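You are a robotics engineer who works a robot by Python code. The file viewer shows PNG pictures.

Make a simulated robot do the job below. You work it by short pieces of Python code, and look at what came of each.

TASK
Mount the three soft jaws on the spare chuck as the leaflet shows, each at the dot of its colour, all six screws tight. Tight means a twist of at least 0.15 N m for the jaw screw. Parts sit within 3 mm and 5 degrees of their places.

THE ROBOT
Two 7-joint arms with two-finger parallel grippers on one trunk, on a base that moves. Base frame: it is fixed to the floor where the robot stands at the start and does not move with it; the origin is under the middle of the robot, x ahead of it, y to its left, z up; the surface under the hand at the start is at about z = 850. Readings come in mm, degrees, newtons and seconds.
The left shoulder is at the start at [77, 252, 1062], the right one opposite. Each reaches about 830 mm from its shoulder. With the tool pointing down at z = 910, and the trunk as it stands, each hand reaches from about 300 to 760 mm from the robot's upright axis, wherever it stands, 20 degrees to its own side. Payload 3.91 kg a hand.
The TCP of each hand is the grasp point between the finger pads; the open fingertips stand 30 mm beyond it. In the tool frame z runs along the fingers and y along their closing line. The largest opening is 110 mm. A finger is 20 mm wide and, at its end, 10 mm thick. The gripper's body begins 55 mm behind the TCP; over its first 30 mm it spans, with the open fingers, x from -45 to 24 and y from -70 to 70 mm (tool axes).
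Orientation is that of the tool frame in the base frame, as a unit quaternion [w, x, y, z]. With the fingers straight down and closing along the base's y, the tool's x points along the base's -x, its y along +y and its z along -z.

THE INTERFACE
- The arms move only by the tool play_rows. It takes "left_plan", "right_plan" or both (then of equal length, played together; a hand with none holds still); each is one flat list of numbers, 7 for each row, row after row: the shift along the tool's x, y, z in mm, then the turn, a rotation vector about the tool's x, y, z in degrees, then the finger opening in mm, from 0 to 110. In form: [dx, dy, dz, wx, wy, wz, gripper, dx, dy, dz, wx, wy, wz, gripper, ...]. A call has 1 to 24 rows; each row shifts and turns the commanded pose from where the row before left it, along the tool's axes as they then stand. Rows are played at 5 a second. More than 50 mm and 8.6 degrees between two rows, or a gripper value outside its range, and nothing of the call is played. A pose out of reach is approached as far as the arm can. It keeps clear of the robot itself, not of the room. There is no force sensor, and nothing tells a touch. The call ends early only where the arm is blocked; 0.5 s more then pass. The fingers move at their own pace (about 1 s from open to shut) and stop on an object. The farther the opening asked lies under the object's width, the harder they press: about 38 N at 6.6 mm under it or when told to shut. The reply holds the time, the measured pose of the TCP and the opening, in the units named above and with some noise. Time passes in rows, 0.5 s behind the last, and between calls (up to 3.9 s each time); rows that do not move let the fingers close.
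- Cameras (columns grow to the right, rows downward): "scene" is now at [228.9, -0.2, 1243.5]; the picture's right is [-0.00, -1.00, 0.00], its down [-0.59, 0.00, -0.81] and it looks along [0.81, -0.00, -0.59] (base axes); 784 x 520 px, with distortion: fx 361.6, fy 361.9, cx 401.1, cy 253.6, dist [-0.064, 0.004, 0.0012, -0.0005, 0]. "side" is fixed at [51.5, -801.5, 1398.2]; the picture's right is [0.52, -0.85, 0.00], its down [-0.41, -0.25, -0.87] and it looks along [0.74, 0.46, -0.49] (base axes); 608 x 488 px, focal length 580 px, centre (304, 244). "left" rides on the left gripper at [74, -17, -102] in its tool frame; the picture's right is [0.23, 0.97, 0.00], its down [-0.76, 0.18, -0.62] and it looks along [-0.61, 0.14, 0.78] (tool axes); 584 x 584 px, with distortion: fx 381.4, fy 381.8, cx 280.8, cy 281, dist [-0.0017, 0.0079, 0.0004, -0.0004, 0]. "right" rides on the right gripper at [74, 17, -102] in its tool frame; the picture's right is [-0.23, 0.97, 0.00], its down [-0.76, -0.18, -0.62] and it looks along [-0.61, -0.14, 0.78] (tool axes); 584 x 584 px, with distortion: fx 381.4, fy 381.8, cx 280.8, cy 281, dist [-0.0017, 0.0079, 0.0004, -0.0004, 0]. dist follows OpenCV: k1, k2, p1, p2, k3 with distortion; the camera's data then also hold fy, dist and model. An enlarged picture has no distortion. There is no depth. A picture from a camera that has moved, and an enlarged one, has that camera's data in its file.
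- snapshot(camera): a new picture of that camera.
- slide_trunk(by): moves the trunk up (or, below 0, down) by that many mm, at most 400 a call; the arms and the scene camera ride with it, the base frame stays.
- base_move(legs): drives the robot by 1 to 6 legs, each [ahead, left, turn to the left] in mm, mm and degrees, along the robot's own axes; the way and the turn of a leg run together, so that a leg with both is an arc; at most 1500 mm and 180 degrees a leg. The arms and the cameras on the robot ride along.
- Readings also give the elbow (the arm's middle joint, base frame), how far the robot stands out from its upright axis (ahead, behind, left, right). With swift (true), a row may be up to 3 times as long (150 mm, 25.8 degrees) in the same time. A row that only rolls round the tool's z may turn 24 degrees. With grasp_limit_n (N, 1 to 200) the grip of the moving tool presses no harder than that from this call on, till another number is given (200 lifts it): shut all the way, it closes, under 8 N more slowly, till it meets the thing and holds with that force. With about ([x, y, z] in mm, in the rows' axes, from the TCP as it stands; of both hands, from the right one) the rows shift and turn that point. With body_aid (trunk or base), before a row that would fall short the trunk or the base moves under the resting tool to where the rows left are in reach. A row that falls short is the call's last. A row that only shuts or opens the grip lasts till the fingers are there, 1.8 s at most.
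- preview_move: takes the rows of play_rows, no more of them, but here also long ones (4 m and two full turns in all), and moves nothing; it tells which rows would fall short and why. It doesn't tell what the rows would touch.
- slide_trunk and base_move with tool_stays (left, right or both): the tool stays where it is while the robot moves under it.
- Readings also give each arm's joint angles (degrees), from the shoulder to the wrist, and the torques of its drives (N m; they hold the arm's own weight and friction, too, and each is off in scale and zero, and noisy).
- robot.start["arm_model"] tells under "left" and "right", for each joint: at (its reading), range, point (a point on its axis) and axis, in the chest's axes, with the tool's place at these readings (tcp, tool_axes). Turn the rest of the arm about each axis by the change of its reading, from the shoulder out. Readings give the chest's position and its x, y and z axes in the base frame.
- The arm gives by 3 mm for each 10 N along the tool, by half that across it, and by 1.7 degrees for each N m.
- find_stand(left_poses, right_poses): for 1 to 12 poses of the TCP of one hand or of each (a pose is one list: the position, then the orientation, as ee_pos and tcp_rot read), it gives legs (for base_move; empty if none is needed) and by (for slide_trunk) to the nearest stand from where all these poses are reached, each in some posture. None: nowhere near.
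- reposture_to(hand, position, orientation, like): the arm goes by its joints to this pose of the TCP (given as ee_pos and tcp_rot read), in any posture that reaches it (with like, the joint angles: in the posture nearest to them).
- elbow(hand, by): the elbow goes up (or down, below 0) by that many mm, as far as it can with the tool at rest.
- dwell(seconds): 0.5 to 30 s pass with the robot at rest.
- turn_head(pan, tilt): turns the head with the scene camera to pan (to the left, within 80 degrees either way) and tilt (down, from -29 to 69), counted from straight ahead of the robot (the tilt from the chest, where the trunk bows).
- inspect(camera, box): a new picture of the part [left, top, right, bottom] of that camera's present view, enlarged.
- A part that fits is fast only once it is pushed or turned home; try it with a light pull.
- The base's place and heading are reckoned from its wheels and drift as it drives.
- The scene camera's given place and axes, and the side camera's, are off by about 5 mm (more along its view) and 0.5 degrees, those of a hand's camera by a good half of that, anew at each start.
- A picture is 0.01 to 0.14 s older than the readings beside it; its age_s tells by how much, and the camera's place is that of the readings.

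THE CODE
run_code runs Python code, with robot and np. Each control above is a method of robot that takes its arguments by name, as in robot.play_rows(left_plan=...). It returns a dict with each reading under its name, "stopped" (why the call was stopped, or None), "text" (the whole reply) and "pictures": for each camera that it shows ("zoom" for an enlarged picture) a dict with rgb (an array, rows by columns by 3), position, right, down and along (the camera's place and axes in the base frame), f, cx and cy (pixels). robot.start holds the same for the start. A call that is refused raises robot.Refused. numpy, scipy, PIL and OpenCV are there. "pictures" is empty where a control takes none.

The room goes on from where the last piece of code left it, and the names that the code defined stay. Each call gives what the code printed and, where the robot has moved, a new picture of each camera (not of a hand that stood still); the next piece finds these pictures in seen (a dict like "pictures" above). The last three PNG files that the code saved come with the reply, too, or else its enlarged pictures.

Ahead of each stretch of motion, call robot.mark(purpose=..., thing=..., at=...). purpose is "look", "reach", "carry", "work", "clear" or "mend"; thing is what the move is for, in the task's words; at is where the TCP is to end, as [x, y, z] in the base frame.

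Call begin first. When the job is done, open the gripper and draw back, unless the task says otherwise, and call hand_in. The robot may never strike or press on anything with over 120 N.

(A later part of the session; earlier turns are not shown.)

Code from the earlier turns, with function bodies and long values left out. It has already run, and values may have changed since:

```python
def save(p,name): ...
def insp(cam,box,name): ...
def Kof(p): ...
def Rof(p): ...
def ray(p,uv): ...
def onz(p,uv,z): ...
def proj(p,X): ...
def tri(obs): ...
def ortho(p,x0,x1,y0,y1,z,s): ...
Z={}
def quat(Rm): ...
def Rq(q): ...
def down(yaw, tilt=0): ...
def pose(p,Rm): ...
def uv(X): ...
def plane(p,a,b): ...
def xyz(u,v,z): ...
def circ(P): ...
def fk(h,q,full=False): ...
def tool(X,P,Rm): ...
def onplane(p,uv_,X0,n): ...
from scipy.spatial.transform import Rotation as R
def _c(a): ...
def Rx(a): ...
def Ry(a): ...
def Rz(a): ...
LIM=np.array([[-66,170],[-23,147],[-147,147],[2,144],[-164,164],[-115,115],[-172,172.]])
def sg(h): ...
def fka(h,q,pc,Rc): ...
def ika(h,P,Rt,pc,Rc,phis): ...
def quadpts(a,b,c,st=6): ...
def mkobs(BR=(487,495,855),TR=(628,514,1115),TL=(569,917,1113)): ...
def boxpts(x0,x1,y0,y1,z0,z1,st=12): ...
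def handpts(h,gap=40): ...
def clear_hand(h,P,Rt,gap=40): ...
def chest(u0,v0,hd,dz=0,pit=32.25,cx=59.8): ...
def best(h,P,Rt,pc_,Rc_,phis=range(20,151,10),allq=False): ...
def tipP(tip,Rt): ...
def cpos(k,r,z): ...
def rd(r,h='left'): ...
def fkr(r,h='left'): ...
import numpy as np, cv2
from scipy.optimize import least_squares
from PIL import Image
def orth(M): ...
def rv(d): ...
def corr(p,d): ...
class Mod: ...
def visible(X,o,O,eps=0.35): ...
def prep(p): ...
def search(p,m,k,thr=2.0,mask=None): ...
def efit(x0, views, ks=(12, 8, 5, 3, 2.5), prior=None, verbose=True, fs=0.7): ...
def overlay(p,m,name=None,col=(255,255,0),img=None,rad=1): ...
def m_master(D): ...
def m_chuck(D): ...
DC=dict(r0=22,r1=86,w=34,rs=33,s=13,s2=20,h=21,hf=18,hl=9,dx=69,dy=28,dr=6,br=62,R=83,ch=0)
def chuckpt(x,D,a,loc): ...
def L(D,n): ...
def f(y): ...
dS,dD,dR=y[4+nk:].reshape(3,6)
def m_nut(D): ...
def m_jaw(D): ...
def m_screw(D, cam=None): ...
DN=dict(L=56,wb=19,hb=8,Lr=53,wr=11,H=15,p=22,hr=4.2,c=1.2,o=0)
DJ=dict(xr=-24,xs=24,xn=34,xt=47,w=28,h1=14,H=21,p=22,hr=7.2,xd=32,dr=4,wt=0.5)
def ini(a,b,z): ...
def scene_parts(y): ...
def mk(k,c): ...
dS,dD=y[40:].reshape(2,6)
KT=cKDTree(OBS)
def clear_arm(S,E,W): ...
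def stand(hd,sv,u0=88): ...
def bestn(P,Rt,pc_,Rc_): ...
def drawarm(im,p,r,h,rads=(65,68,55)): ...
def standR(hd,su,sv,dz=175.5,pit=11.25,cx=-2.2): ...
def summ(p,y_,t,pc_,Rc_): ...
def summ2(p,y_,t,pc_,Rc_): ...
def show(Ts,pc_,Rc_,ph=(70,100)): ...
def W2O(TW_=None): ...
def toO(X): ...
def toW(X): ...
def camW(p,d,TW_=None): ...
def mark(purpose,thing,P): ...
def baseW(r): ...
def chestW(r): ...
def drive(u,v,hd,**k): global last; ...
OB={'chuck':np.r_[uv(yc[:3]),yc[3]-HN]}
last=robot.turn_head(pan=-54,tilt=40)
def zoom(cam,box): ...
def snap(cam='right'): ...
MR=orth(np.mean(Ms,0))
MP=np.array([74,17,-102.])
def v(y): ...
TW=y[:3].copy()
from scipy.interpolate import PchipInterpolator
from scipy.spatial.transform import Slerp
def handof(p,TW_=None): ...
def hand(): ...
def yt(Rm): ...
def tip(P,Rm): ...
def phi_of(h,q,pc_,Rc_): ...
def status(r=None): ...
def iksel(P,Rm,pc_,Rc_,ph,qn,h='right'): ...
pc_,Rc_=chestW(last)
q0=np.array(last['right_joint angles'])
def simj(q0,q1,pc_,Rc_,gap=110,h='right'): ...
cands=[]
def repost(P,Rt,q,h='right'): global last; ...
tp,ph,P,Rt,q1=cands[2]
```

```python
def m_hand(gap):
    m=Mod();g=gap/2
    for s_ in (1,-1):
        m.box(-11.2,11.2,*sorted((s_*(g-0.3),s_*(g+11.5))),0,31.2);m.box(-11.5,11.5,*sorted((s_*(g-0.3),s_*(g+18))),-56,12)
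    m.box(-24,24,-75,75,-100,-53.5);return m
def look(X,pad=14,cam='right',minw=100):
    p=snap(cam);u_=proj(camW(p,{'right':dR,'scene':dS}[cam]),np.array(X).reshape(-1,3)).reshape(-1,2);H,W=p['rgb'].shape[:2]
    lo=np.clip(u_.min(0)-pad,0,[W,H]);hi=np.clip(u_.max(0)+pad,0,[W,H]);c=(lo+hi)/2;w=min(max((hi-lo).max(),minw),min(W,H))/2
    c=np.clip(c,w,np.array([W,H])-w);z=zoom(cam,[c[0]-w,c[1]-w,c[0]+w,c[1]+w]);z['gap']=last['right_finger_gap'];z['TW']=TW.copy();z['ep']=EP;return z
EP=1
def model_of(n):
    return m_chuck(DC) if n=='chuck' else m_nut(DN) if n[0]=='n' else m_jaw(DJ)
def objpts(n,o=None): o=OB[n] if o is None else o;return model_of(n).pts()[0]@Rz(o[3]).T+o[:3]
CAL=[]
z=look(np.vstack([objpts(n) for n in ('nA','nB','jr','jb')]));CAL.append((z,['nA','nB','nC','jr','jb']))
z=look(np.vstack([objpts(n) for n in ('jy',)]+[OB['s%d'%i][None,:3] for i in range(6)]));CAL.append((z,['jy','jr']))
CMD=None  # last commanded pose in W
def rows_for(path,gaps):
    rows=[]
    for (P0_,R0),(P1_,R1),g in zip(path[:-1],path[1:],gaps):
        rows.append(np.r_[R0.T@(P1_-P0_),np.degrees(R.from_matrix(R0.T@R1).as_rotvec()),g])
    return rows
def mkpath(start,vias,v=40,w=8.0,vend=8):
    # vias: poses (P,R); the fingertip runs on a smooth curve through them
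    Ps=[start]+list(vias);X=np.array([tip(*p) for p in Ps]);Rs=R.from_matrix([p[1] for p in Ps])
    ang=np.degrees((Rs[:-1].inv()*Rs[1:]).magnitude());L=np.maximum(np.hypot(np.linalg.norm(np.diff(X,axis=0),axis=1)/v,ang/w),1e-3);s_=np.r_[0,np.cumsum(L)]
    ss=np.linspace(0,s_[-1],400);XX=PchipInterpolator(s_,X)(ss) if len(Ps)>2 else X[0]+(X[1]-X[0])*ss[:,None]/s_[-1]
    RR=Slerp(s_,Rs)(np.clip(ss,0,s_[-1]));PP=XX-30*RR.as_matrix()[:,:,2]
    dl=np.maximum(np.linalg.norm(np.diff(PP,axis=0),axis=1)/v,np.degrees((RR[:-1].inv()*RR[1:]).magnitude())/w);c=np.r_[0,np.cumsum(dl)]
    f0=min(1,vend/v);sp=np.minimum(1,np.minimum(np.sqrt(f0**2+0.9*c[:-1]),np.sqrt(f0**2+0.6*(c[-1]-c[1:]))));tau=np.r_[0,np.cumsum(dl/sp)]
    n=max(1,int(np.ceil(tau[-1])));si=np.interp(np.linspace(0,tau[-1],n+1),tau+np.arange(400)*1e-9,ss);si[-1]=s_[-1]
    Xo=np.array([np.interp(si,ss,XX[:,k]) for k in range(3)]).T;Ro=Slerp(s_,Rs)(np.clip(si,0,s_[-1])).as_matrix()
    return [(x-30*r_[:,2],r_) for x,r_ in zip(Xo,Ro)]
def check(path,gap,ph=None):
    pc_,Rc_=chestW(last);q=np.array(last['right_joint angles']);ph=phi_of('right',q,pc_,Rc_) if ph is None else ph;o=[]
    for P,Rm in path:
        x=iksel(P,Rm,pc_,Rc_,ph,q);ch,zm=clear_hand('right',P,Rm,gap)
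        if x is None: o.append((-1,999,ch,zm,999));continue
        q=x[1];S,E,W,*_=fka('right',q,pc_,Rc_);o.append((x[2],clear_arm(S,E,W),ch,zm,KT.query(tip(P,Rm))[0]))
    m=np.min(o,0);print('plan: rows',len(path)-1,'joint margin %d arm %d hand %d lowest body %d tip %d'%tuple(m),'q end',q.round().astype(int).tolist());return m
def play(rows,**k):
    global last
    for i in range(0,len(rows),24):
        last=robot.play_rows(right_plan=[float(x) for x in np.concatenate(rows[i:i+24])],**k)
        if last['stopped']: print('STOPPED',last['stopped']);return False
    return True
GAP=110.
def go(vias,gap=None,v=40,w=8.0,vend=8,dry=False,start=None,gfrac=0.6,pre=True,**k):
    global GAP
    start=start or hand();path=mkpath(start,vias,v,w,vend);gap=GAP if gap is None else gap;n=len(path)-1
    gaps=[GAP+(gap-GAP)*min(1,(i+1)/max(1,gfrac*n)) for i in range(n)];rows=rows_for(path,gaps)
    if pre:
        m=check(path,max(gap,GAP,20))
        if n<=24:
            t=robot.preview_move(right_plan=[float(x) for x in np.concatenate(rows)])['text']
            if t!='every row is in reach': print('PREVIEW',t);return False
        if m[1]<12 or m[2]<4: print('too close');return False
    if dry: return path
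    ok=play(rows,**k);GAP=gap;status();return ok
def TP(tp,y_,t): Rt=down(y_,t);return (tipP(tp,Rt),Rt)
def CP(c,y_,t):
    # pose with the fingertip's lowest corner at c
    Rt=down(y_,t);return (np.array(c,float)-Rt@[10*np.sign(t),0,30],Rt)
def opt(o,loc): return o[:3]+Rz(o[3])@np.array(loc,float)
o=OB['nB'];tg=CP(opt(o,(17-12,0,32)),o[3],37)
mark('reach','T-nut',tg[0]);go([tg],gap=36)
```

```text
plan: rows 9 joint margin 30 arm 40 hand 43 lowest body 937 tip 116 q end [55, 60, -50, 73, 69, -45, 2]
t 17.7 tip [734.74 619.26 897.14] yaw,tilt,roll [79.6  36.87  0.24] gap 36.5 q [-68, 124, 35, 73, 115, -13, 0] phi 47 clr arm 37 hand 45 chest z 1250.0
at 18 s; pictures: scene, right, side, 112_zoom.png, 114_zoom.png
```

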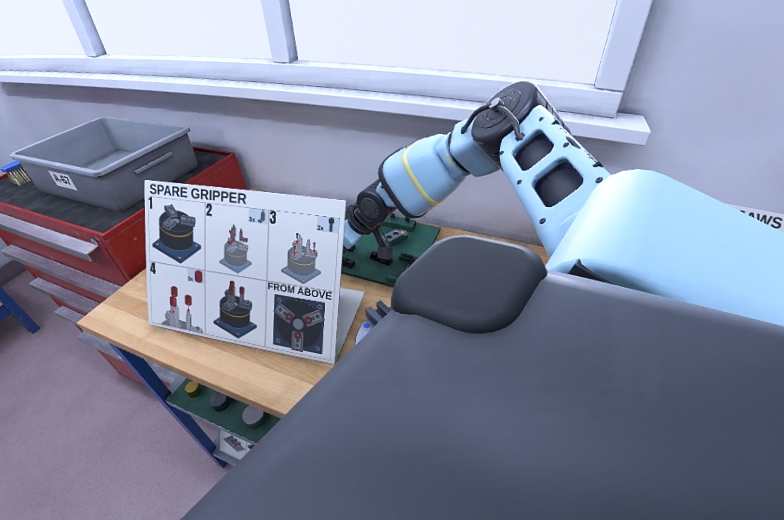

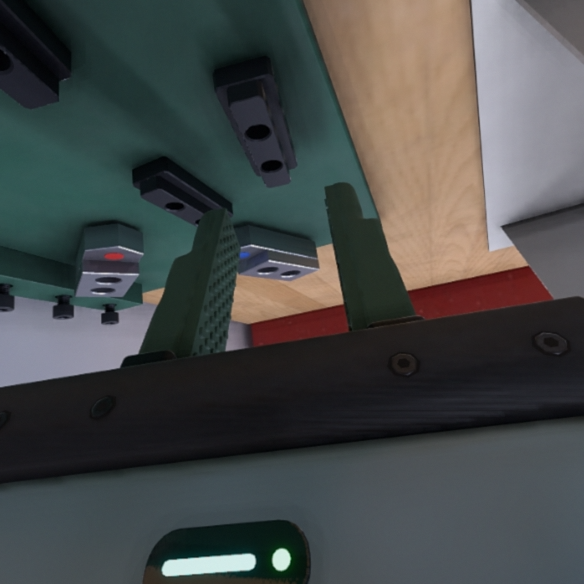

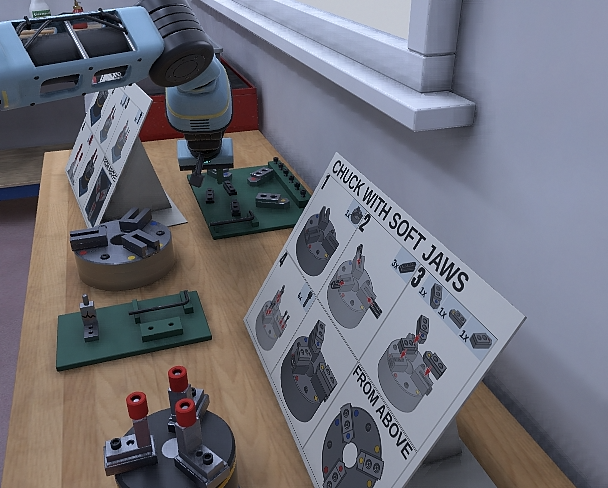

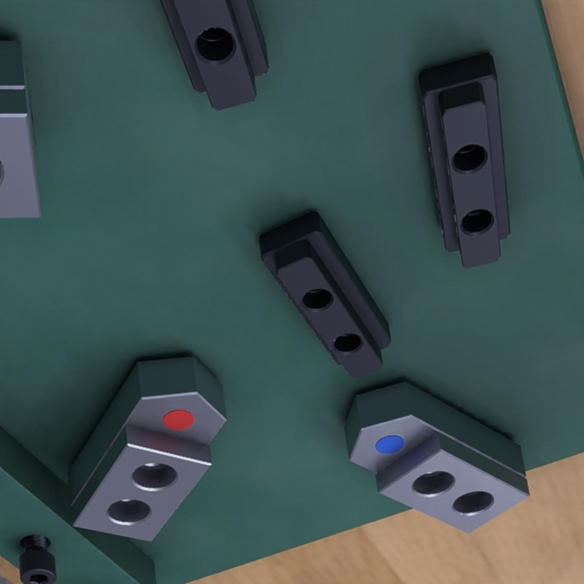

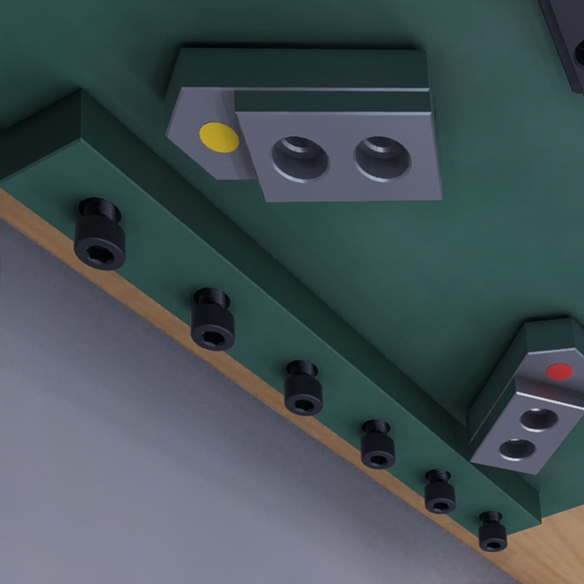

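```python
def jac(h,q,pc_,Rc_):
    s_=sg(h);S,E,W,P,Rt,R3,R4=fka(h,q,pc_,Rc_);R1=Rc_@Ry(-q[0]);R5=R4@Rz(s_*q[4])
    ax=[-Rc_[:,1],s_*R1[:,0],s_*R3[:,2],-R3[:,1],s_*R4[:,2],-R5[:,1],-s_*Rt[:,2]];pt=[S,S,S,E,W,W,W]
    return np.array([np.r_[np.cross(a,P-p_)/1000,a] for a,p_ in zip(ax,pt)]).T,P,Rt
def simrows(path,q,pc_,Rc_,h='right',wt=np.ones(7),sub=3):
    q=np.array(q,float);out=[]
    for (Pa,Ra),(Pb,Rb) in zip(path[:-1],path[1:]):
        w_=R.from_matrix(Ra.T@Rb).as_rotvec()
        for a in np.arange(1,sub+1)/sub:
            Pg=Pa+(Pb-Pa)*a;Rg=Ra@R.from_rotvec(w_*a).as_matrix()
            for it in range(4):
                J,P,Rt=jac(h,q,pc_,Rc_);e=np.r_[(Pg-P)/1000,R.from_matrix(Rg@Rt.T).as_rotvec()];W_=wt.copy()
                for k in range(2):
                    dq=np.degrees(W_*(J.T@np.linalg.solve((J*W_)@J.T+1e-5*np.eye(6),e)));bad=(q+dq<LIM[:,0]-2)|(q+dq>LIM[:,1]+2)
                    if not bad.any(): break
                    W_[bad]=0
                q=q+dq
        out.append((q.copy(),np.linalg.norm(e[:3])*1000))
    return out
pc_,Rc_=chestW(last);pth=mkpath(TP((735.68,450.63,1081),80.08,37.15),[tg])
for q,e in simrows(pth,[-35,78,55,108,82,-63,4],pc_,Rc_): print(q.round(),round(e,1))
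z=look(objpts('nB'));CAL.append((z,['nB']))
z=look(np.vstack([objpts(n) for n in ('nA','jr','jb')]));CAL.append((z,['nA','jr','jb','nB']))
ON=['nA','nB','nC','jr','jy','jb']
def scene_m(names,ob,p=None):
    m=Mod()
    for n in names: m.add(model_of(n),ob[n][:3],Rz(ob[n][3]))
    if p is not None: m.add(m_hand(p['gap']),*handof(p,p['TW']),edges=False)
    return m
def unp(y):
    ob=dict(OB)
    for i,n in enumerate(ON): ob[n]=OB[n]+[y[6+3*i],y[7+3*i],y[24]+(y[25] if n[0]=='j' else 0),y[8+3*i]]
    return ob
views=[(lambda y,p=p,ns=ns:(camW(p,y[:6],p['TW']),scene_m(ns,unp(y),p))) for p,ns in CAL]
def pri(y):
    d=y[6:24].reshape(6,3);return np.r_[y[:3]/.3,y[3:6]/3,((d-d.mean(0))/[.7,.7,.5]).ravel(),y[24]/3,y[25]/.3]
y,sd=efit(np.r_[dR,np.zeros(20)],views,ks=(24,16,10,6,4,3),prior=pri);print(y,sd)
for i,nm in zip((0,2,3),'abc'): overlay(*views[i](y),nm+'.png')
```

```text
[-36.  80.  53. 107.  83. -60.   4.] 0.0
[-37.  84.  48. 104.  83. -54.   6.] 0.0
[-41.  91.  44. 101.  83. -45.   9.] 0.0
[-45.  98.  40.  97.  85. -36.  11.] 0.0
[-52. 105.  39.  92.  88. -29.  13.] 0.0
[-58. 111.  39.  86.  92. -23.  13.] 0.0
[-65. 117.  41.  80.  97. -19.  11.] 0.0
[-68. 121.  40.  76. 103. -16.   8.] 0.0
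[-68. 124.  36.  73. 111. -14.   3.] 0.0
n [661, 309, 124, 500] rms 0.55
[ 0.12 -1.18  0.29  0.57  0.72 -1.48  3.67 -4.64 -0.67  2.92 -3.63 -1.01  2.21 -4.73 -0.86  4.08 -7.33 -1.03  2.31 -6.41 -1.17  4.76 -5.67 -0.81 -1.51  0.28] [0.01 0.02 0.03 1.63 1.22 1.62 1.64 1.65 0.08 1.64 1.65 0.04 1.64 1.65 0.22 1.65 1.64 0.05 1.65 1.64 0.08 1.65 1.65 0.08 1.17 0.05]
at 18 s; pictures: a.png, b.png, c.png
```

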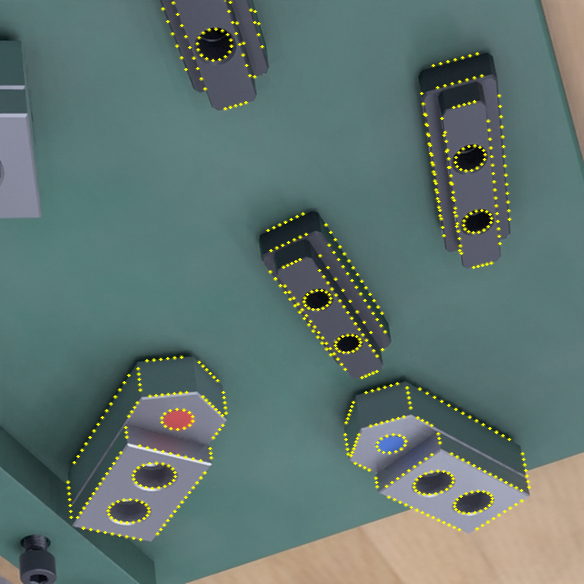

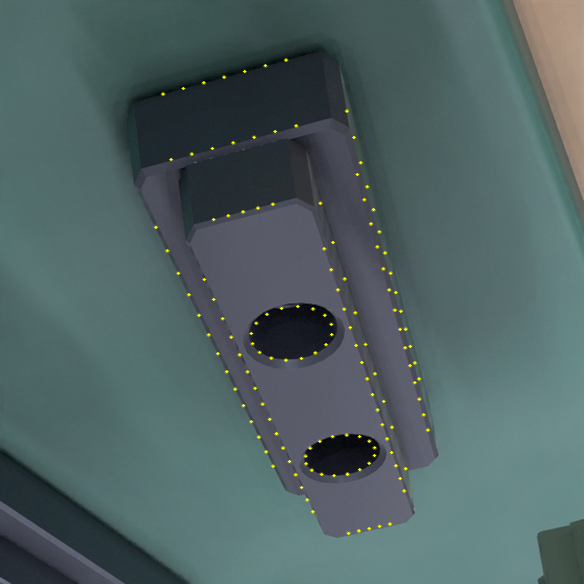

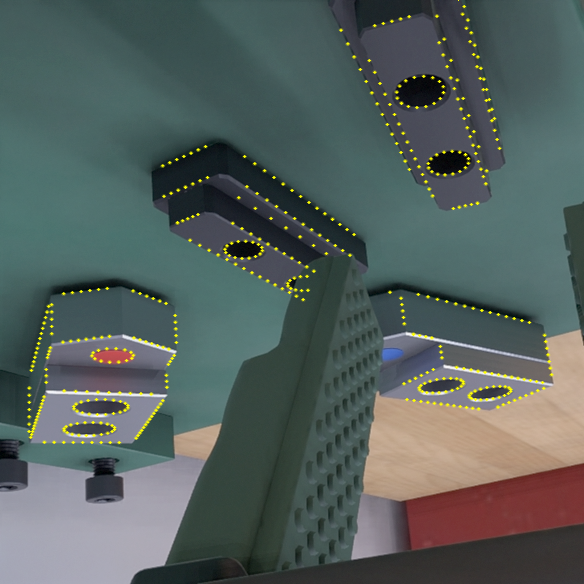

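```python
def hole(m,c,ro,ch,cam,n=20):
    # a chamfered hole: the near rim hides the inside, the far side shows both rims
    c=np.array(c,float)
    if cam is None: m.circ(c,ro,n,'hole');return
    a=np.degrees(np.arctan2(cam[1]-c[1],cam[0]-c[0]));m.circ(c,ro,n//2,'hole',a-45,a+45+90/(n//2));m.circ(c-[0,0,ch],ro-ch,n//2,'hole',a+100,a+260+160/(n//2))
def m_nut(D,cam=None):
    m=Mod();L,wb,hb,Lr,wr,H,p,c=[D[k] for k in 'L wb hb Lr wr H p c'.split()];L/=2;wb/=2;Lr/=2;wr/=2
    def oc(a,b): return [(-a+c,-b),(a-c,-b),(a,-b+c),(a,b-c),(a-c,b),(-a+c,b),(-a,b-c),(-a,-b+c)]
    m.poly(oc(L,wb),hb,[18,2,10,2,18,2,10,2]);m.poly(oc(L,wb),0,[10,0,6,0,10,0,6,0],'bot');m.poly(oc(Lr,wr),H,[22,2,8,2,22,2,8,2])
    for g in (1,-1): hole(m,(g*p/2,0,H),D['ho'],D['hc'],cam)
    m.prism(oc(L,wb),0,hb);m.prism(oc(Lr,wr),hb-1,H);return m
def m_jaw(D,cam=None):
    m=Mod();xr,xs,xn,xt,w,h1,H,p,xd,wt=[D[k] for k in 'xr xs xn xt w h1 H p xd wt'.split()];w/=2
    body=[(xr,-w),(xn,-w),(xt,-wt),(xt,wt),(xn,w),(xr,w)];top=[(xr,-w),(xs,-w),(xs,w),(xr,w)]
    m.poly(top,H,[18,12,18,12]);m.poly(body,0,[10,4,0,4,10,6],'bot')
    for g in (1,-1):
        m.seg((xs,g*w,h1),(xn,g*w,h1),4);m.seg((xn,g*w,h1),(xt,g*wt,h1),8);m.seg((xr,g*w,0),(xr,g*w,H),7);m.seg((xn,g*w,0),(xn,g*w,h1),5);m.seg((xs,g*w,h1),(xs,g*w,H),3)
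        hole(m,(g*p/2,0,H),D['ho'],D['hc'],cam,24)
    m.circ((xd,0,h1),D['dr'],20,'dot');m.prism(body,0,h1);m.prism(top,h1-1,H);return m
DN.update(c=1.4,ho=4.4,hc=0.6,Lr=55.9);DJ.update(ho=7.4,hc=0.5)
def model_of(n,cam=None,Dn=None,Dj=None): return m_chuck(DC) if n=='chuck' else m_nut(Dn or DN,cam) if n[0]=='n' else m_jaw(Dj or DJ,cam)
def scene_m(names,ob,p=None,cam=None,Dn=None,Dj=None):
    m=Mod()
    for n in names: m.add(model_of(n,None if cam is None else (cam-ob[n][:3])@Rz(ob[n][3]),Dn,Dj),ob[n][:3],Rz(ob[n][3]))
    if p is not None: m.add(m_hand(p['gap']),*handof(p,p['TW']),edges=False)
    return m
# hand-picked points as a start
c=1.4
PTS=[(2,'nB',(-28,4.1,14),(298,198)),(2,'nB',(-28,-4.1,14),(193,226)),(2,'nB',(28,-4.1,14),(337,537)),(2,'nB',(28,4.1,14),(405,521)),(2,'nB',(-28,8,7),(333,119)),(2,'nB',(-28,-8,7),(147,167)),(2,'nB',(-11,0,14),(293,335)),(2,'nB',(11,0,14),(343,458)),
(0,'nB',(-11,0,14),(470,159)),(0,'nB',(11,0,14),(477,222)),(0,'nA',(-11,0,14),(317,300)),(0,'nA',(11,0,14),(347,344)),(0,'nC',(11,0,14),(215,46)),(0,'jr',(31.2,0,13.1),(178,420)),(0,'jr',(11,0,21),(154,476)),(0,'jr',(-11,0,21),(128,511)),(0,'jb',(31.2,0,13.1),(389,444)),(0,'jb',(11,0,21),(433,483)),(0,'jb',(-11,0,21),(473,502)),
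(1,'jy',(31.2,0,13.1),(219,137)),(1,'jy',(11,0,21),(300,159)),(1,'jy',(-11,0,21),(382,159)),(1,'jr',(31.2,0,13.1),(559,372)),
(3,'jr',(31.2,0,13.1),(113,356)),(3,'jr',(11,0,21),(101,408)),(3,'jr',(-11,0,21),(89,429)),(3,'jb',(11,0,21),(441,386)),(3,'jb',(-11,0,21),(490,393)),(3,'nA',(-11,0,14),(243,250))]
def f(y):
    ob=unp(y);return np.r_[np.concatenate([proj(camW(CAL[i][0],y[:6],CAL[i][0]['TW']),opt(ob[n],l_))-u_ for i,n,l_,u_ in PTS]),pri(y)*2]
s_=least_squares(f,np.r_[dR,np.zeros(20)]);print(s_.x,s_.fun[:2*len(PTS)].round(1));y0=s_.x
kn='L wb hb wr H c ho hc'.split();kj='xr xs xn xt w h1 H xd ho hc dr'.split()
def mk(p,ns):
    def v(y):
        Dn=dict(DN);Dn.update(zip(kn,y[26:34]));Dn['Lr']=Dn['L'];Dj=dict(DJ);Dj.update(zip(kj,y[34:45]));q=camW(p,y[:6],p['TW']);return q,scene_m(ns,unp(y),p,q['position'],Dn,Dj)
    return v
views=[mk(*a) for a in CAL];d0=np.r_[[DN[k] for k in kn],[DJ[k] for k in kj]]
y,sd=efit(np.r_[y0,d0],views,ks=(5,4,3,2.5),prior=lambda y:np.r_[pri(y),(y[26:]-d0)/0.15]);print(y[:26],dict(zip(kn+kj,y[26:].round(2).tolist())),y[26:34])
for i,nm in zip((0,2,3),'abc'): overlay(*views[i](y),nm+'.png')
```

```text
[ 0.03 -0.61 -0.31  0.29  0.39 -0.52  2.55 -3.58 -0.36  2.03 -3.35 -0.5   2.24 -3.31 -0.34  2.96 -4.02 -0.46  2.85 -3.54 -0.35  2.73 -4.23 -0.24 -0.61  0.13] [-4.1  1.   5.8 -3.   1.5  2.1 -0.5  3.9 -3.7 -0.7 -0.2 -1.4  1.8  0.9 -0.4  0.2 -0.1 -0.5 -0.1 -0.2 -0.6 -0.5 -0.4 -0.3 -0.8 -0.4 -1.5  0.1 -0.7 -0.1 -0.4
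 -0.   1.5  0.1 -0.5  0.3 -0.7  1.   2.6 -1.2 -1.1  0.  -1.1  0.  -1.2 -0.2  1.3 -0.5  1.2 -1.5  1.4 -1.   0.6  0.4  0.3  1.1  0.6  0.2]
n [709, 302, 157, 518] rms 0.46
[ 0.17 -0.98  0.2   0.91  0.21 -1.38  1.78 -5.76 -0.42  1.47 -4.71 -0.7   0.73 -5.21 -0.62  2.17 -7.46 -0.82  0.76 -6.25 -0.91  2.77 -6.41 -0.66 -0.78 -0.36] {'L': 55.38, 'wb': 19.07, 'hb': 6.95, 'wr': 10.77, 'H': 21.02, 'c': 1.31, 'ho': 7.12, 'hc': 0.5, 'xr': -25.81, 'xs': 24.04, 'xn': 37.07, 'xt': 45.86, 'w': 30.02, 'h1': 13.14, 'xd': 31.31, 'dr': 5.03} [55.38 19.07  6.95 10.77 13.88  1.31  4.33  0.6 ]
at 18 s; pictures: a.png, b.png, c.png
```

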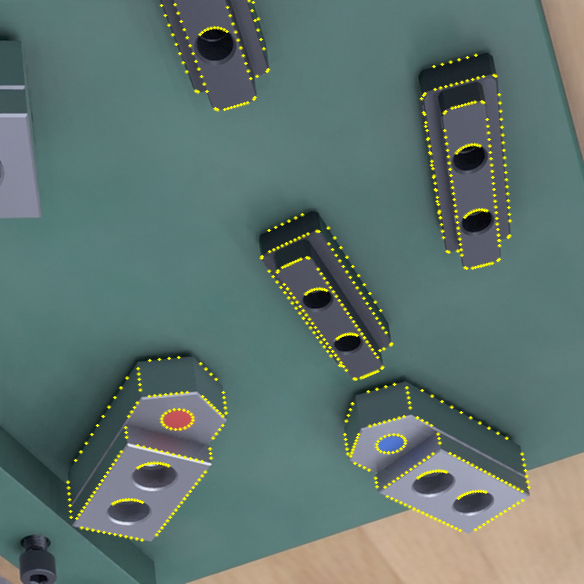

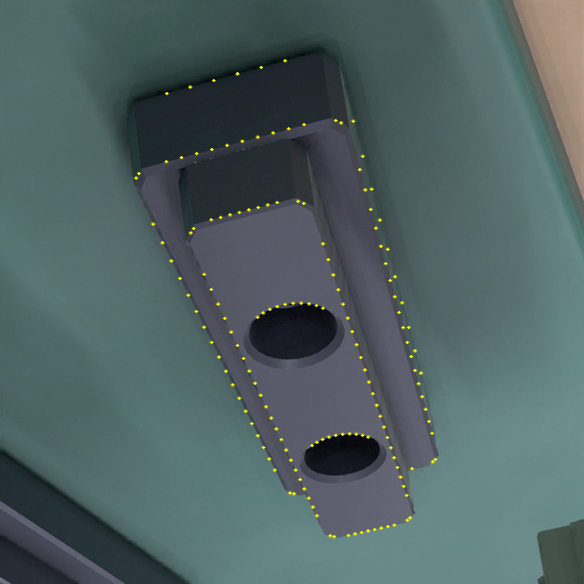

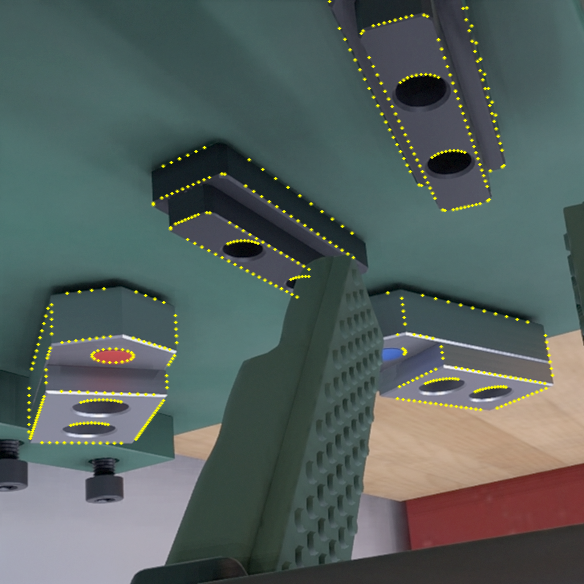

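```python
def hole(m,c,ro,ch,cam,n=20):
    c=np.array(c,float)
    if cam is None: m.circ(c,ro,n,'hole');return
    a=np.degrees(np.arctan2(cam[1]-c[1],cam[0]-c[0]));m.circ(c,ro,n//2,'hole',a-45,a+45+90/(n//2));m.circ(c-[0,0,ch],ro-ch,n//2,'hole',a+100,a+260+160/(n//2))
    X=m.P[-1];m.P[-1]=X+(cam-X)*(ch/(cam[2]-X[:,2]))[:,None]
def mk(p,ns,k):
    def v(y):
        Dn=dict(DN);Dn.update(zip(kn,y[26:34]));Dn['Lr']=Dn['L'];Dj=dict(DJ);Dj.update(zip(kj,y[34:45]));q=camW(p,y[:6]+(y[45:51] if k else 0),p['TW']);return q,scene_m(ns,unp(y),p,q['position'],Dn,Dj)
    return v
views=[mk(*a,i>=2) for i,a in enumerate(CAL)]
def pri2(y):
    d=y[6:24].reshape(6,3);return np.r_[y[:3]/.3,y[3:6]/3,((d-d.mean(0))/[.3,.3,.3]).ravel(),y[24]/3,y[25]/.3,(y[26:45]-d0)/0.3,y[45:48]/.3,y[48:51]/2]
y,sd=efit(np.r_[y0,d0,np.zeros(6)],views,ks=(8,6,4,3,2.5,2.5),prior=pri2);print(y[:26],dict(zip(kn,y[26:34].round(2).tolist())),dict(zip(kj,y[34:45].round(2).tolist())),y[45:])
for i,nm in zip((0,2,3),'abc'): overlay(*views[i](y),nm+'.png')
```

```text
n [805, 352, 177, 606] rms 0.42
[ 0.09 -0.28  0.03  0.06  0.36 -0.13 -0.58 -2.62  0.13 -0.57 -2.37  0.06 -0.39 -2.45  0.04 -0.38 -2.78 -0.04 -0.26 -2.53 -0.13 -0.6  -2.63 -0.   -0.39 -0.53] {'L': 55.46, 'wb': 19.06, 'hb': 6.91, 'wr': 10.72, 'H': 13.81, 'c': 1.3, 'ho': 4.35, 'hc': 0.3} {'xr': -25.88, 'xs': 24.11, 'xn': 37.15, 'xt': 45.94, 'w': 30.11, 'h1': 13.11, 'H': 21.08, 'xd': 31.35, 'ho': 7.2, 'hc': 0.2, 'dr': 5.04} [-0.02  0.11 -0.    1.7  -0.22  0.32]
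at 18 s; pictures: a.png, b.png, c.png
```

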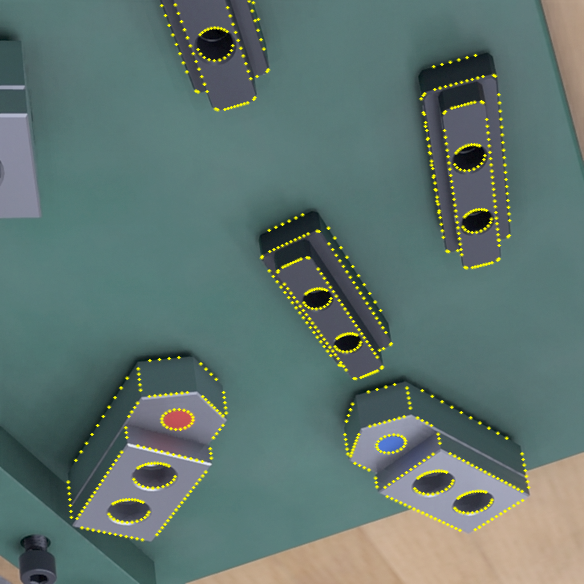

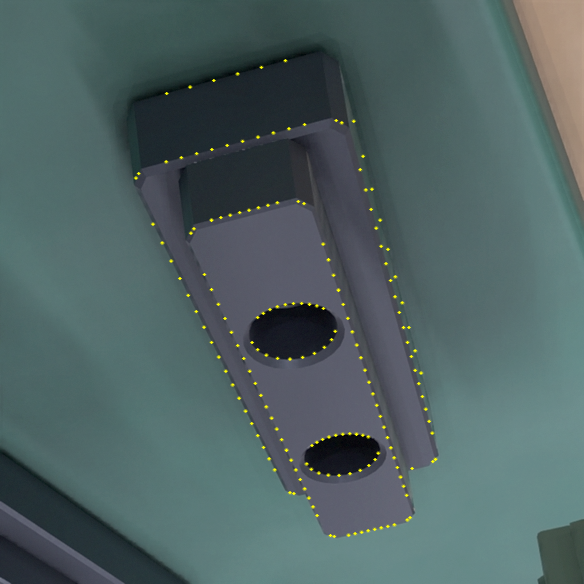

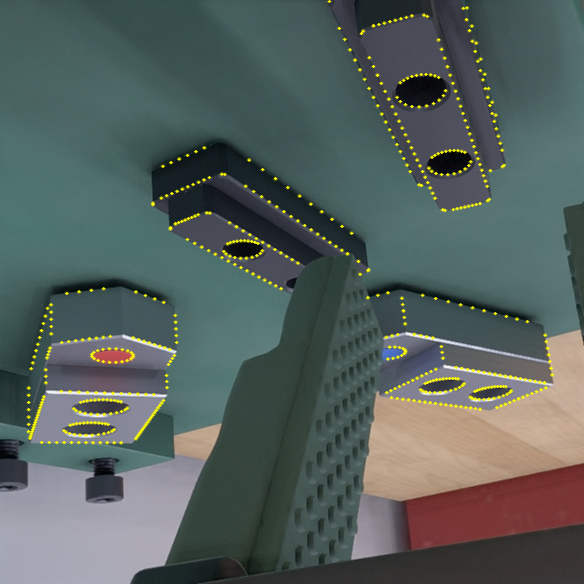

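```python
dR=y[:6].copy();DJ.update(zip(kj,y[34:45]));DN.update(zip(kn,y[26:34]));DN['Lr']=DN['L']
for n,o in unp(y).items(): OB[n]=o
for i in range(6): OB['s%d'%i]=OB['s%d'%i]+[-0.45,-2.55,-0.4,0]
def camH(p,d=None):
    # the camera in the hand's frame
    q=dict(p);q['position']=MP.copy();q['right'],q['down'],q['along']=MR.T;return corr(q,dR if d is None else d)
def m_fing(g,zt=30,hw=10):
    m=Mod()
    for s_ in (1,-1):
        yy=s_*g/2;m.seg((-hw,yy,zt),(hw,yy,zt),8);m.seg((-hw,yy,zt),(-hw,yy,-20),12);m.seg((hw,yy,zt),(hw,yy,-20),16);m.seg((hw,yy,zt),(hw,yy+s_*10,zt),6);m.seg((hw,yy+s_*10,zt),(hw,yy+s_*10,10),6)
    return m
Z['f3']=zoom('right',[175,185,275,285]);Z['f4']=zoom('right',[300,165,400,265])
overlay(camH(Z['f3']),m_fing(36.5),'a.png');overlay(camH(Z['f4']),m_fing(36.5),'b.png')
Image.fromarray(np.hstack([overlay(camH(Z[k]),m_fing(110.2)) for k in ('f1','f2')])).save('c.png')
```

```text
at 18 s; pictures: a.png, b.png, c.png
```

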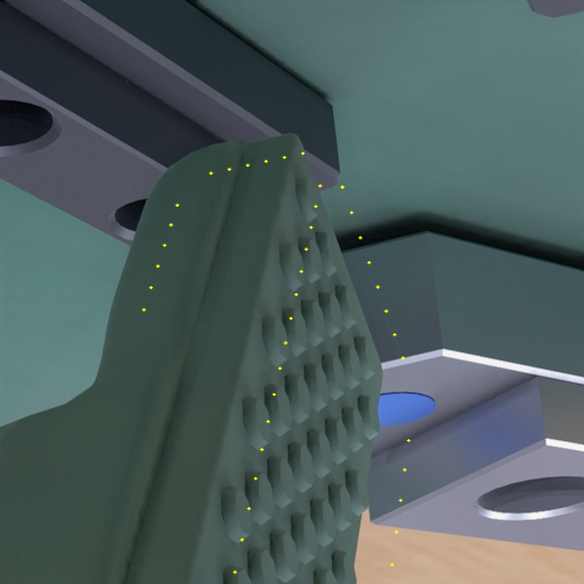

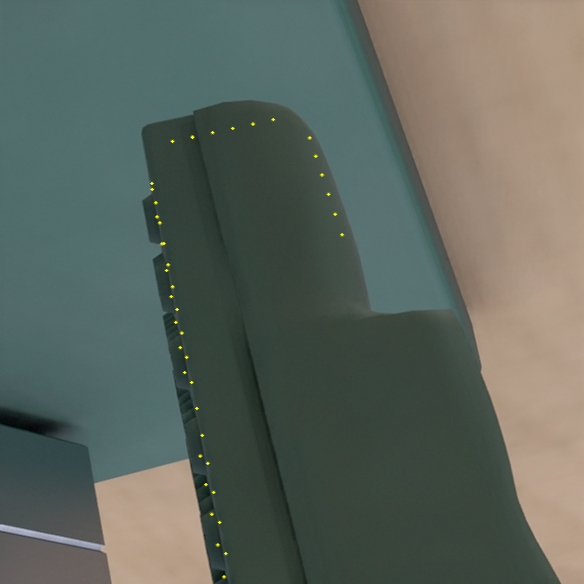

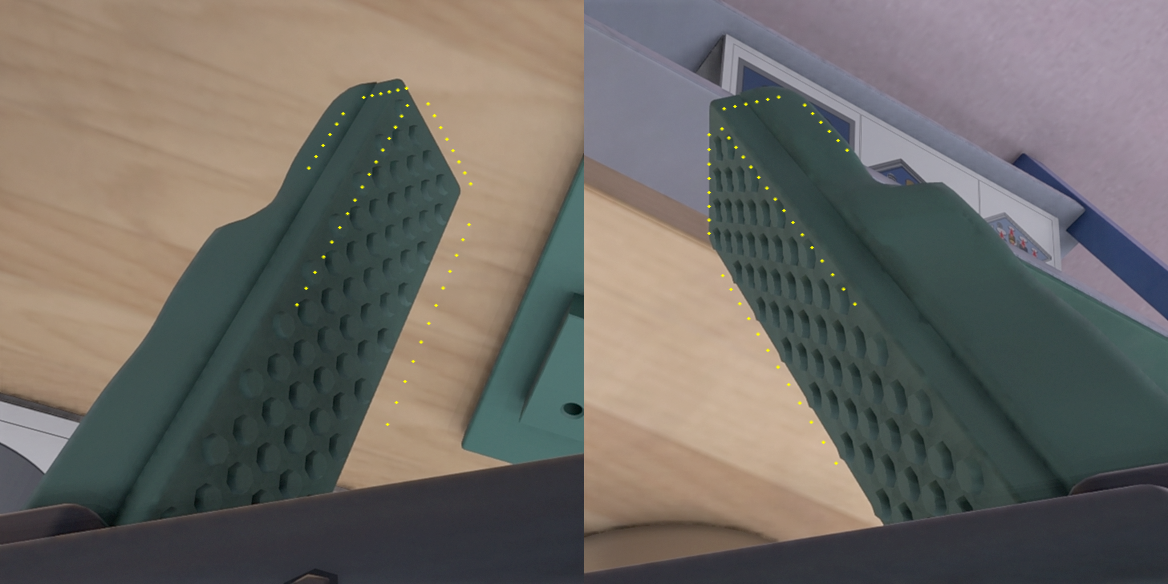

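```python
FP=[('f1',-1,110.2,1,(401,78)),('f2',1,110.2,1,(127,101)),('f3',-1,36.5,1,(297,133)),('f4',1,36.5,1,(141,127)),('f1',-1,110.2,-1,(462,191)),('f2',1,110.2,-1,(126,246)),('f3',-1,36.5,-1,(383,372))]
FL=[('f1',-1,110.2,(333,491)),('f2',1,110.2,(300,525))]
def f(y):
    o=[proj(camH(Z[k]),np.array([e*y[3],s_*(g/2+y[4]),30])+y[:3])-u_ for k,s_,g,e,u_ in FP]
    for k,s_,g,u_ in FL:
        a,b=proj(camH(Z[k]),np.array([[-y[3],s_*(g/2+y[4]),30],[-y[3],s_*(g/2+y[4]),-20]])+y[:3]);t=(b-a)/np.linalg.norm(b-a);o.append([t[0]*(u_-a)[1]-t[1]*(u_-a)[0]])
    return np.concatenate(o)
s_=least_squares(f,[0,0,0,10,0.7]);print(s_.x,s_.fun.round(1))
s2=least_squares(lambda y:f(np.r_[y,10,0.8]),[0,0,0]);print(s2.x,s2.fun.round(1))
kn='L Lr wb hb wr H c ho hc'.split()
def mk(p):
    def v(y):
        Dn=dict(DN);Dn.update(zip(kn,y[4:13]));q=camW(p,dR,p['TW']);return q,scene_m(['nB'],{'nB':y[:4]},p,q['position'],Dn)
    return v
d0=np.array([DN[k] for k in kn]);d0[0]=55.9;d0[1]=54.5
y,sd=efit(np.r_[OB['nB']+[1.6,-0.3,0,0],d0],[mk(CAL[2][0])],ks=(12,8,6,4,3),prior=lambda y:np.r_[(y[4:]-d0)/0.2]);print(y[:4],dict(zip(kn,y[4:].round(2).tolist())),sd)
overlay(*mk(CAL[2][0])(y),'a.png')
```

```text
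[ 1.8  -0.81 -0.26  9.76  0.82] [ 0.3  0.9 -1.6 -0.7 -0.2  0.7 -0.2 -0.6  0.1  0.7 -0.7 -5.8  1.   3.  -0.   0.8]
[ 1.77 -0.81 -0.34] [-0.4 -0.2 -1.5 -2.  -1.  -1.7 -0.9 -3.1  0.9  2.4 -0.7 -3.7  2.4  6.7  2.  -0.7]
n [177] rms 0.36
[732.62 603.96 860.17  79.53] {'L': 55.63, 'Lr': 54.72, 'wb': 19.05, 'hb': 6.92, 'wr': 10.68, 'H': 13.95, 'c': 1.26, 'ho': 4.63, 'hc': 0.52} [0.04 0.12 0.11 0.03 0.07 0.06 0.03 0.03 0.02 0.04 0.03 0.02 0.02]
at 18 s; pictures: a.png
```

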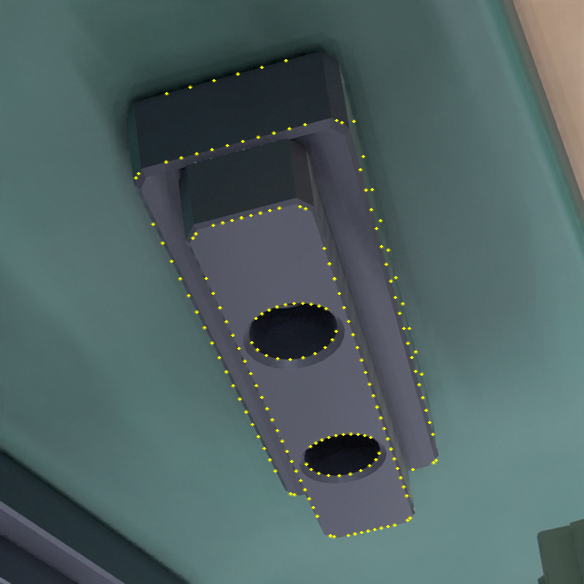

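```python
def enh(p,lo=10,hi=120): return (np.clip((p['rgb'].astype(float)-lo)/(hi-lo),0,1)**0.8*255).astype(np.uint8)
z=look(objpts('nB'),minw=100);Image.fromarray(enh(z)).save('a.png')
z=zoom('right',[125,140,225,240]);Image.fromarray(enh(z)).save('b.png')
z=zoom('right',[0,10,100,110]);Image.fromarray(enh(z)).save('c.png')
```

```text
at 18 s; pictures: a.png, b.png, c.png
```

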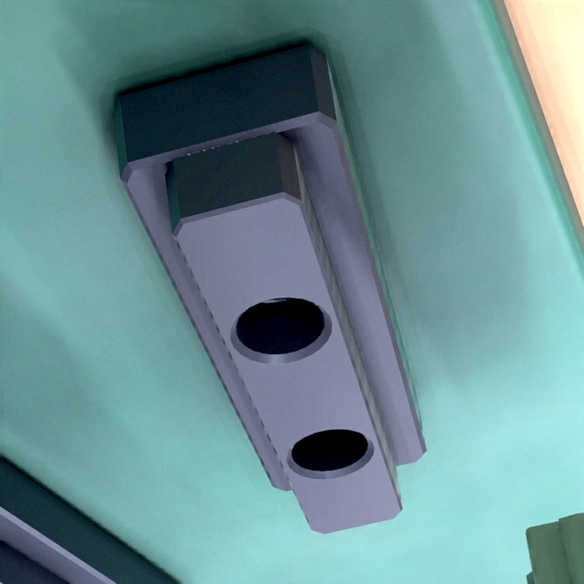

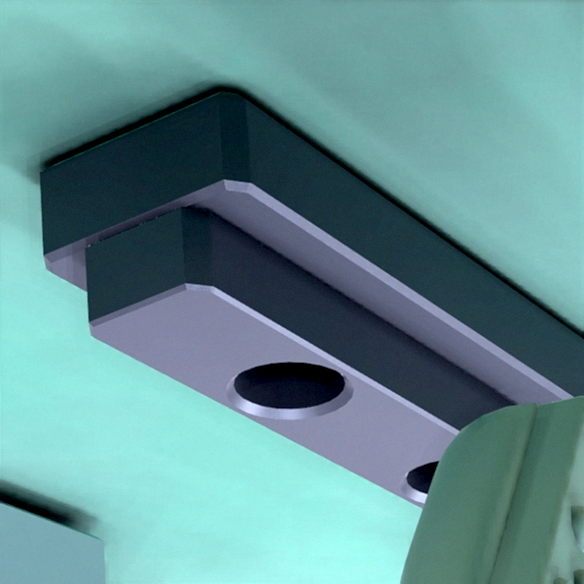

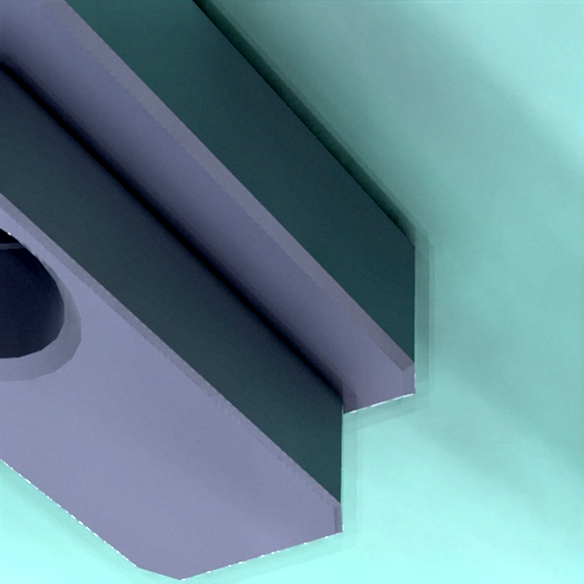

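```python
MP=np.array([74,17,-102.])-[1.8,-0.81,-0.27]
def cpoly(m,xy,z,ns,ch,cam,tag=''):
    # chamfered top outline (counter-clockwise), as it shows from cam
    xy=np.array(xy,float)
    for i,n in enumerate(ns):
        if not n: continue
        a,b=xy[i],xy[(i+1)%len(xy)];e=(b-a)/np.linalg.norm(b-a);no=np.array([e[1],-e[0]]);lo=True
        if cam is not None: d=cam-np.r_[(a+b)/2,z];lo=d[:2]@no+d[2]>0
        o=np.zeros(2) if lo else -ch*no;zz=z-ch if lo else z;m.seg((*(a+o),zz),(*(b+o),zz),n,tag)
def m_nut(D,cam=None):
    m=Mod();L,wb,hb,wr,H,p,c=[D[k] for k in 'L wb hb wr H p c'.split()];L/=2;wb/=2;wr/=2
    def oc(a,b): return [(-a+c,-b),(a-c,-b),(a,-b+c),(a,b-c),(a-c,b),(-a+c,b),(-a,b-c),(-a,-b+c)]
    cpoly(m,oc(L,wb),hb,[18,2,10,2,18,2,10,2],D['c1'],cam);m.poly(oc(L,wb),D['b0'],[10,0,6,0,10,0,6,0],'bot');cpoly(m,oc(L,wr),H,[22,2,8,2,22,2,8,2],D['c2'],cam)
    for g in (1,-1): hole(m,(g*p/2,0,H),D['ho'],D['hc'],cam)
    m.prism(oc(L,wb),0,hb-D['c1']+0.2);m.prism(oc(L,wr),hb-1,H-D['c2']+0.2);return m
def m_jaw(D,cam=None):
    m=Mod();xr,xs,xn,xt,w,h1,H,p,xd,wt,c=[D[k] for k in 'xr xs xn xt w h1 H p xd wt c'.split()];w/=2
    body=[(xr,-w),(xn,-w),(xt,-wt),(xt,wt),(xn,w),(xr,w)];top=[(xr,-w),(xs,-w),(xs,w),(xr,w)]
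    cpoly(m,top,H,[18,12,18,12],c,cam);m.poly(body,0,[10,4,0,4,10,6],'bot');cpoly(m,[(xs,-w),(xn,-w),(xt,-wt),(xt,wt),(xn,w),(xs,w)],h1,[4,8,0,8,4,0],c,cam)
    for g in (1,-1):
        m.seg((xr,g*w,0),(xr,g*w,H),7);m.seg((xn,g*w,0),(xn,g*w,h1),5);m.seg((xs,g*w,h1),(xs,g*w,H),3)
        hole(m,(g*p/2,0,H),D['ho'],D['hc'],cam,24)
    m.circ((xd,0,h1),D['dr'],20,'dot');m.prism(body,0,h1-c+0.2);m.prism(top,h1-1,H-c+0.2);return m
DN.update(L=56,wb=19,hb=7.6,wr=11,H=14.2,c=1.3,c1=0.6,c2=0.35,b0=0.,ho=4.5,hc=0.6);DJ.update(c=0.4,H=21.3,h1=13.3,ho=7.4,hc=0.4)
kn='L wb hb wr H c1 ho hc'.split();kj='xr xs xn xt w h1 H xd ho hc dr'.split();d0=np.r_[[DN[k] for k in kn],[DJ[k] for k in kj]]
def mk(p,ns,k):
    def v(y):
        Dn=dict(DN);Dn.update(zip(kn,y[26:34]));Dj=dict(DJ);Dj.update(zip(kj,y[34:45]));q=camW(p,y[:6]+(y[45:51] if k else 0),p['TW']);return q,scene_m(ns,unp(y),p,q['position'],Dn,Dj)
    return v
views=[mk(*a,i>=2) for i,a in enumerate(CAL)]
def pri2(y):
    d=y[6:24].reshape(6,3);return np.r_[(y[:6]-dR)*100,((d-d.mean(0))/[.3,.3,.3]).ravel(),y[24]/3,y[25]/.3,(y[26:45]-d0)/0.1,y[45:48]/.3,y[48:51]/2]
y,sd=efit(np.r_[dR,np.zeros(20),d0,-0.02,0.11,0,1.7,-0.22,0.32],views,ks=(6,4,3,2.5),prior=pri2);print(y[6:26],dict(zip(kn,y[26:34].round(2).tolist())),dict(zip(kj,y[34:45].round(2).tolist())),y[45:])
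DN.update(zip(kn,y[26:34]));DJ.update(zip(kj,y[34:45]))
for n,o in unp(y).items(): OB[n]=o
def fitobj(n,z,o0=None,ks=(16,10,6,4,3),others=(),show='a.png',sig=(3,3,1.5,2),held=None):
    o0=OB[n].copy() if o0 is None else np.array(o0,float);q=camW(z,dR,z['TW'])
    occ=scene_m(others,OB,z,q['position'])
    if held is not None: occ.add(held,edges=False)
    def v(y): return q,scene_m([n],{n:y},None,q['position']).add(occ,edges=False)
    y,sd=efit(o0,[v],ks=ks,prior=lambda y:(y-o0)/np.array(sig));print(n,y,'shift',y-o0,'sd',sd)
    if show: overlay(*v(y),show)
    return y
oB=fitobj('nB',CAL[2][0],OB['nB']+[1.6,-0.3,0,0])
```

```text
n [803, 353, 177, 609] rms 0.39
[ 0.23  0.81  0.04  0.07  0.72 -0.04  0.21  0.57 -0.    0.21  0.55 -0.    0.35  0.37 -0.03  0.18  0.64  0.02 -0.69  0.26] {'L': 55.63, 'wb': 19.1, 'hb': 7.55, 'wr': 10.79, 'H': 14.14, 'c1': 0.62, 'ho': 4.65, 'hc': 0.59} {'xr': -25.95, 'xs': 24.02, 'xn': 37.12, 'xt': 45.92, 'w': 30.16, 'h1': 13.42, 'H': 21.4, 'xd': 31.56, 'ho': 7.51, 'hc': 0.47, 'dr': 5.04} [-0.09  0.08  0.01  1.9  -0.7   0.65]
n [177] rms 0.42
nB [732.8  604.38 859.72  79.54] shift [ 0.26 -0.9   0.26 -0.04] sd [0.02 0.04 0.03 0.03]
at 18 s; pictures: a.png
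```

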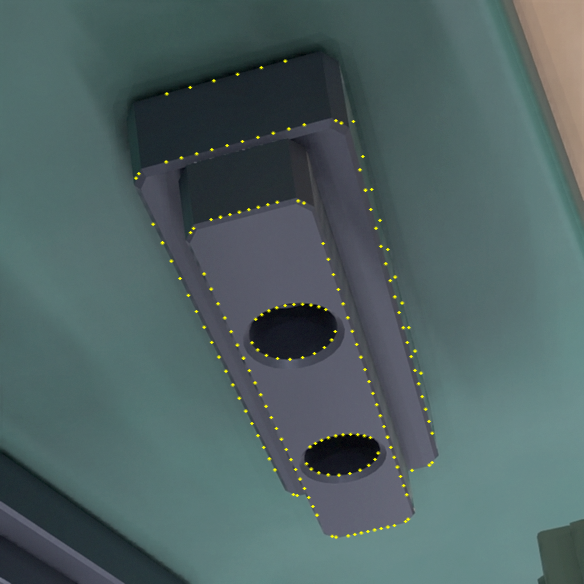

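```python
def check(path,gap,q=None,ch=None,verbose=False):
    pc_,Rc_=ch or chestW(last);q=np.array(last['right_joint angles']) if q is None else q;o=[]
    P_,R_=fka('right',q,pc_,Rc_)[3:5];sim=simrows([(P_,R_)]+list(path[1:]),q,pc_,Rc_)
    for (P,Rm),(q,e) in zip(path[1:],sim):
        S,E,W,*_=fka('right',q,pc_,Rc_);c_,zm=clear_hand('right',P,Rm,gap);o.append((np.minimum(q-LIM[:,0],LIM[:,1]-q).min(),clear_arm(S,E,W),c_,zm,KT.query(tip(P,Rm))[0],-e))
        if verbose: print(tip(P,Rm).round(),q.round().astype(int),'phi %d'%phi_of('right',q,pc_,Rc_),np.round(o[-1]))
    m=np.min(o,0);print('plan: rows',len(path)-1,'margin %d arm %d hand %d lowest %d tip %d err %.1f'%tuple(m),'q end',q.round().astype(int).tolist(),'phi %d'%phi_of('right',q,pc_,Rc_));check.q=q;return m
SLN={'r':0,'y':120,'b':240}
def slot(k,o=None):
    o=OB['chuck'] if o is None else o;return np.r_[o[:3],(o[3]+SLN[k]+180)%360-180]
gB=CP(opt(oB,(16,0,0.8)),oB[3],37)
check(mkpath(hand(),[gB],v=15),36);qg=check.q
sl=slot('r');pre=CP(opt(sl,(86+6+44,0,-17+0.8+3)),sl[3],37)
vias=[CP(opt(oB,(10,0,50)),oB[3],37),TP((700,500,985),95,37),TP((560,430,1010),140,37),TP(opt(sl,(130,0,35)),sl[3],37),pre]
pth=mkpath(gB,vias,v=45);check(pth,20,qg,verbose=True)
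```

```text
plan: rows 3 margin -9 arm 35 hand 50 lowest 904 tip 112 err -5.8 q end [-68, 133, 22, 68, 173, -7, -48] phi 32
[737. 627. 880.] [-66 133  21  68 173  -7 -47] phi 32 [ -9.  34.  53. 919. 115.  -0.]
[736. 623. 913.] [-59 133  15  73 173  -8 -45] phi 30 [ -9.  32.  40. 951. 124.  -0.]
[731. 596. 944.] [-48 129   9  81 173 -10 -51] phi 32 [ -9.  49.  52. 983. 128.  -0.]
[722. 558. 963.] [-38 125   2  89 173 -10 -58] phi 34 [  -9.   75.   49. 1002.  125.   -0.]
[709. 519. 978.] [-26 122  -8  97 173 -11 -64] phi 36 [  -9.  106.   58. 1017.  128.   -0.]
[692. 491. 989.] [-16 121 -15 101 173 -15 -72] phi 38 [  -9.  130.   72. 1027.  120.   -0.]
[673. 476. 995.] [-11 120 -19 103 173 -20 -79] phi 39 [  -9.  138.   75. 1034.  104.   -0.]
[ 649.  463. 1001.] [ -8 120 -22 106 173 -24 -85] phi 40 [  -9.  145.   79. 1039.   88.   -0.]
[ 623.  453. 1005.] [ -6 121 -23 108 173 -27 -91] phi 40 [  -9.  145.   75. 1044.   76.   -0.]
[ 596.  443. 1008.] [ -6 122 -23 111 173 -30 -96] phi 39 [  -9.  141.   74. 1047.   70.   -0.]
[ 570.  434. 1010.] [  -6  123  -22  113  173  -32 -101] phi 39 [  -9.  136.   64. 1048.   73.   -0.]
[ 542.  423. 1009.] [  -7  125  -21  116  173  -34 -106] phi 38 [  -9.  130.   64. 1048.   86.   -0.]
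[ 511.  411. 1006.] [ -10  127  -19  119  173  -34 -110] phi 36 [  -9.  125.   73. 1044.  105.   -0.]
[479. 399. 999.] [ -13  129  -16  123  173  -33 -115] phi 35 [  -9.  120.   84. 1037.  126.   -0.]
[448. 389. 989.] [ -19  131  -12  125  173  -32 -119] phi 33 [  -9.  116.   93. 1027.  146.   -0.]
[421. 382. 975.] [ -25  134   -6  126  173  -31 -124] phi 32 [  -9.  111.  102. 1013.  160.   -0.]
[402. 381. 956.] [ -32  136   -2  126  173  -29 -126] phi 31 [ -9. 104. 104. 995. 165.  -0.]
[395. 381. 933.] [ -38  136    1  125  173  -25 -127] phi 31 [ -9. 100.  99. 972. 160.  -0.]
[392. 381. 922.] [ -41  135    3  125  173  -24 -128] phi 31 [ -9.  97.  96. 960. 157.  -0.]
plan: rows 19 margin -9 arm 31 hand 40 lowest 918 tip 69 err -0.0 q end [-41, 135, 3, 125, 173, -24, -128] phi 31
at 18 s; pictures: none, as the robot has not moved
```

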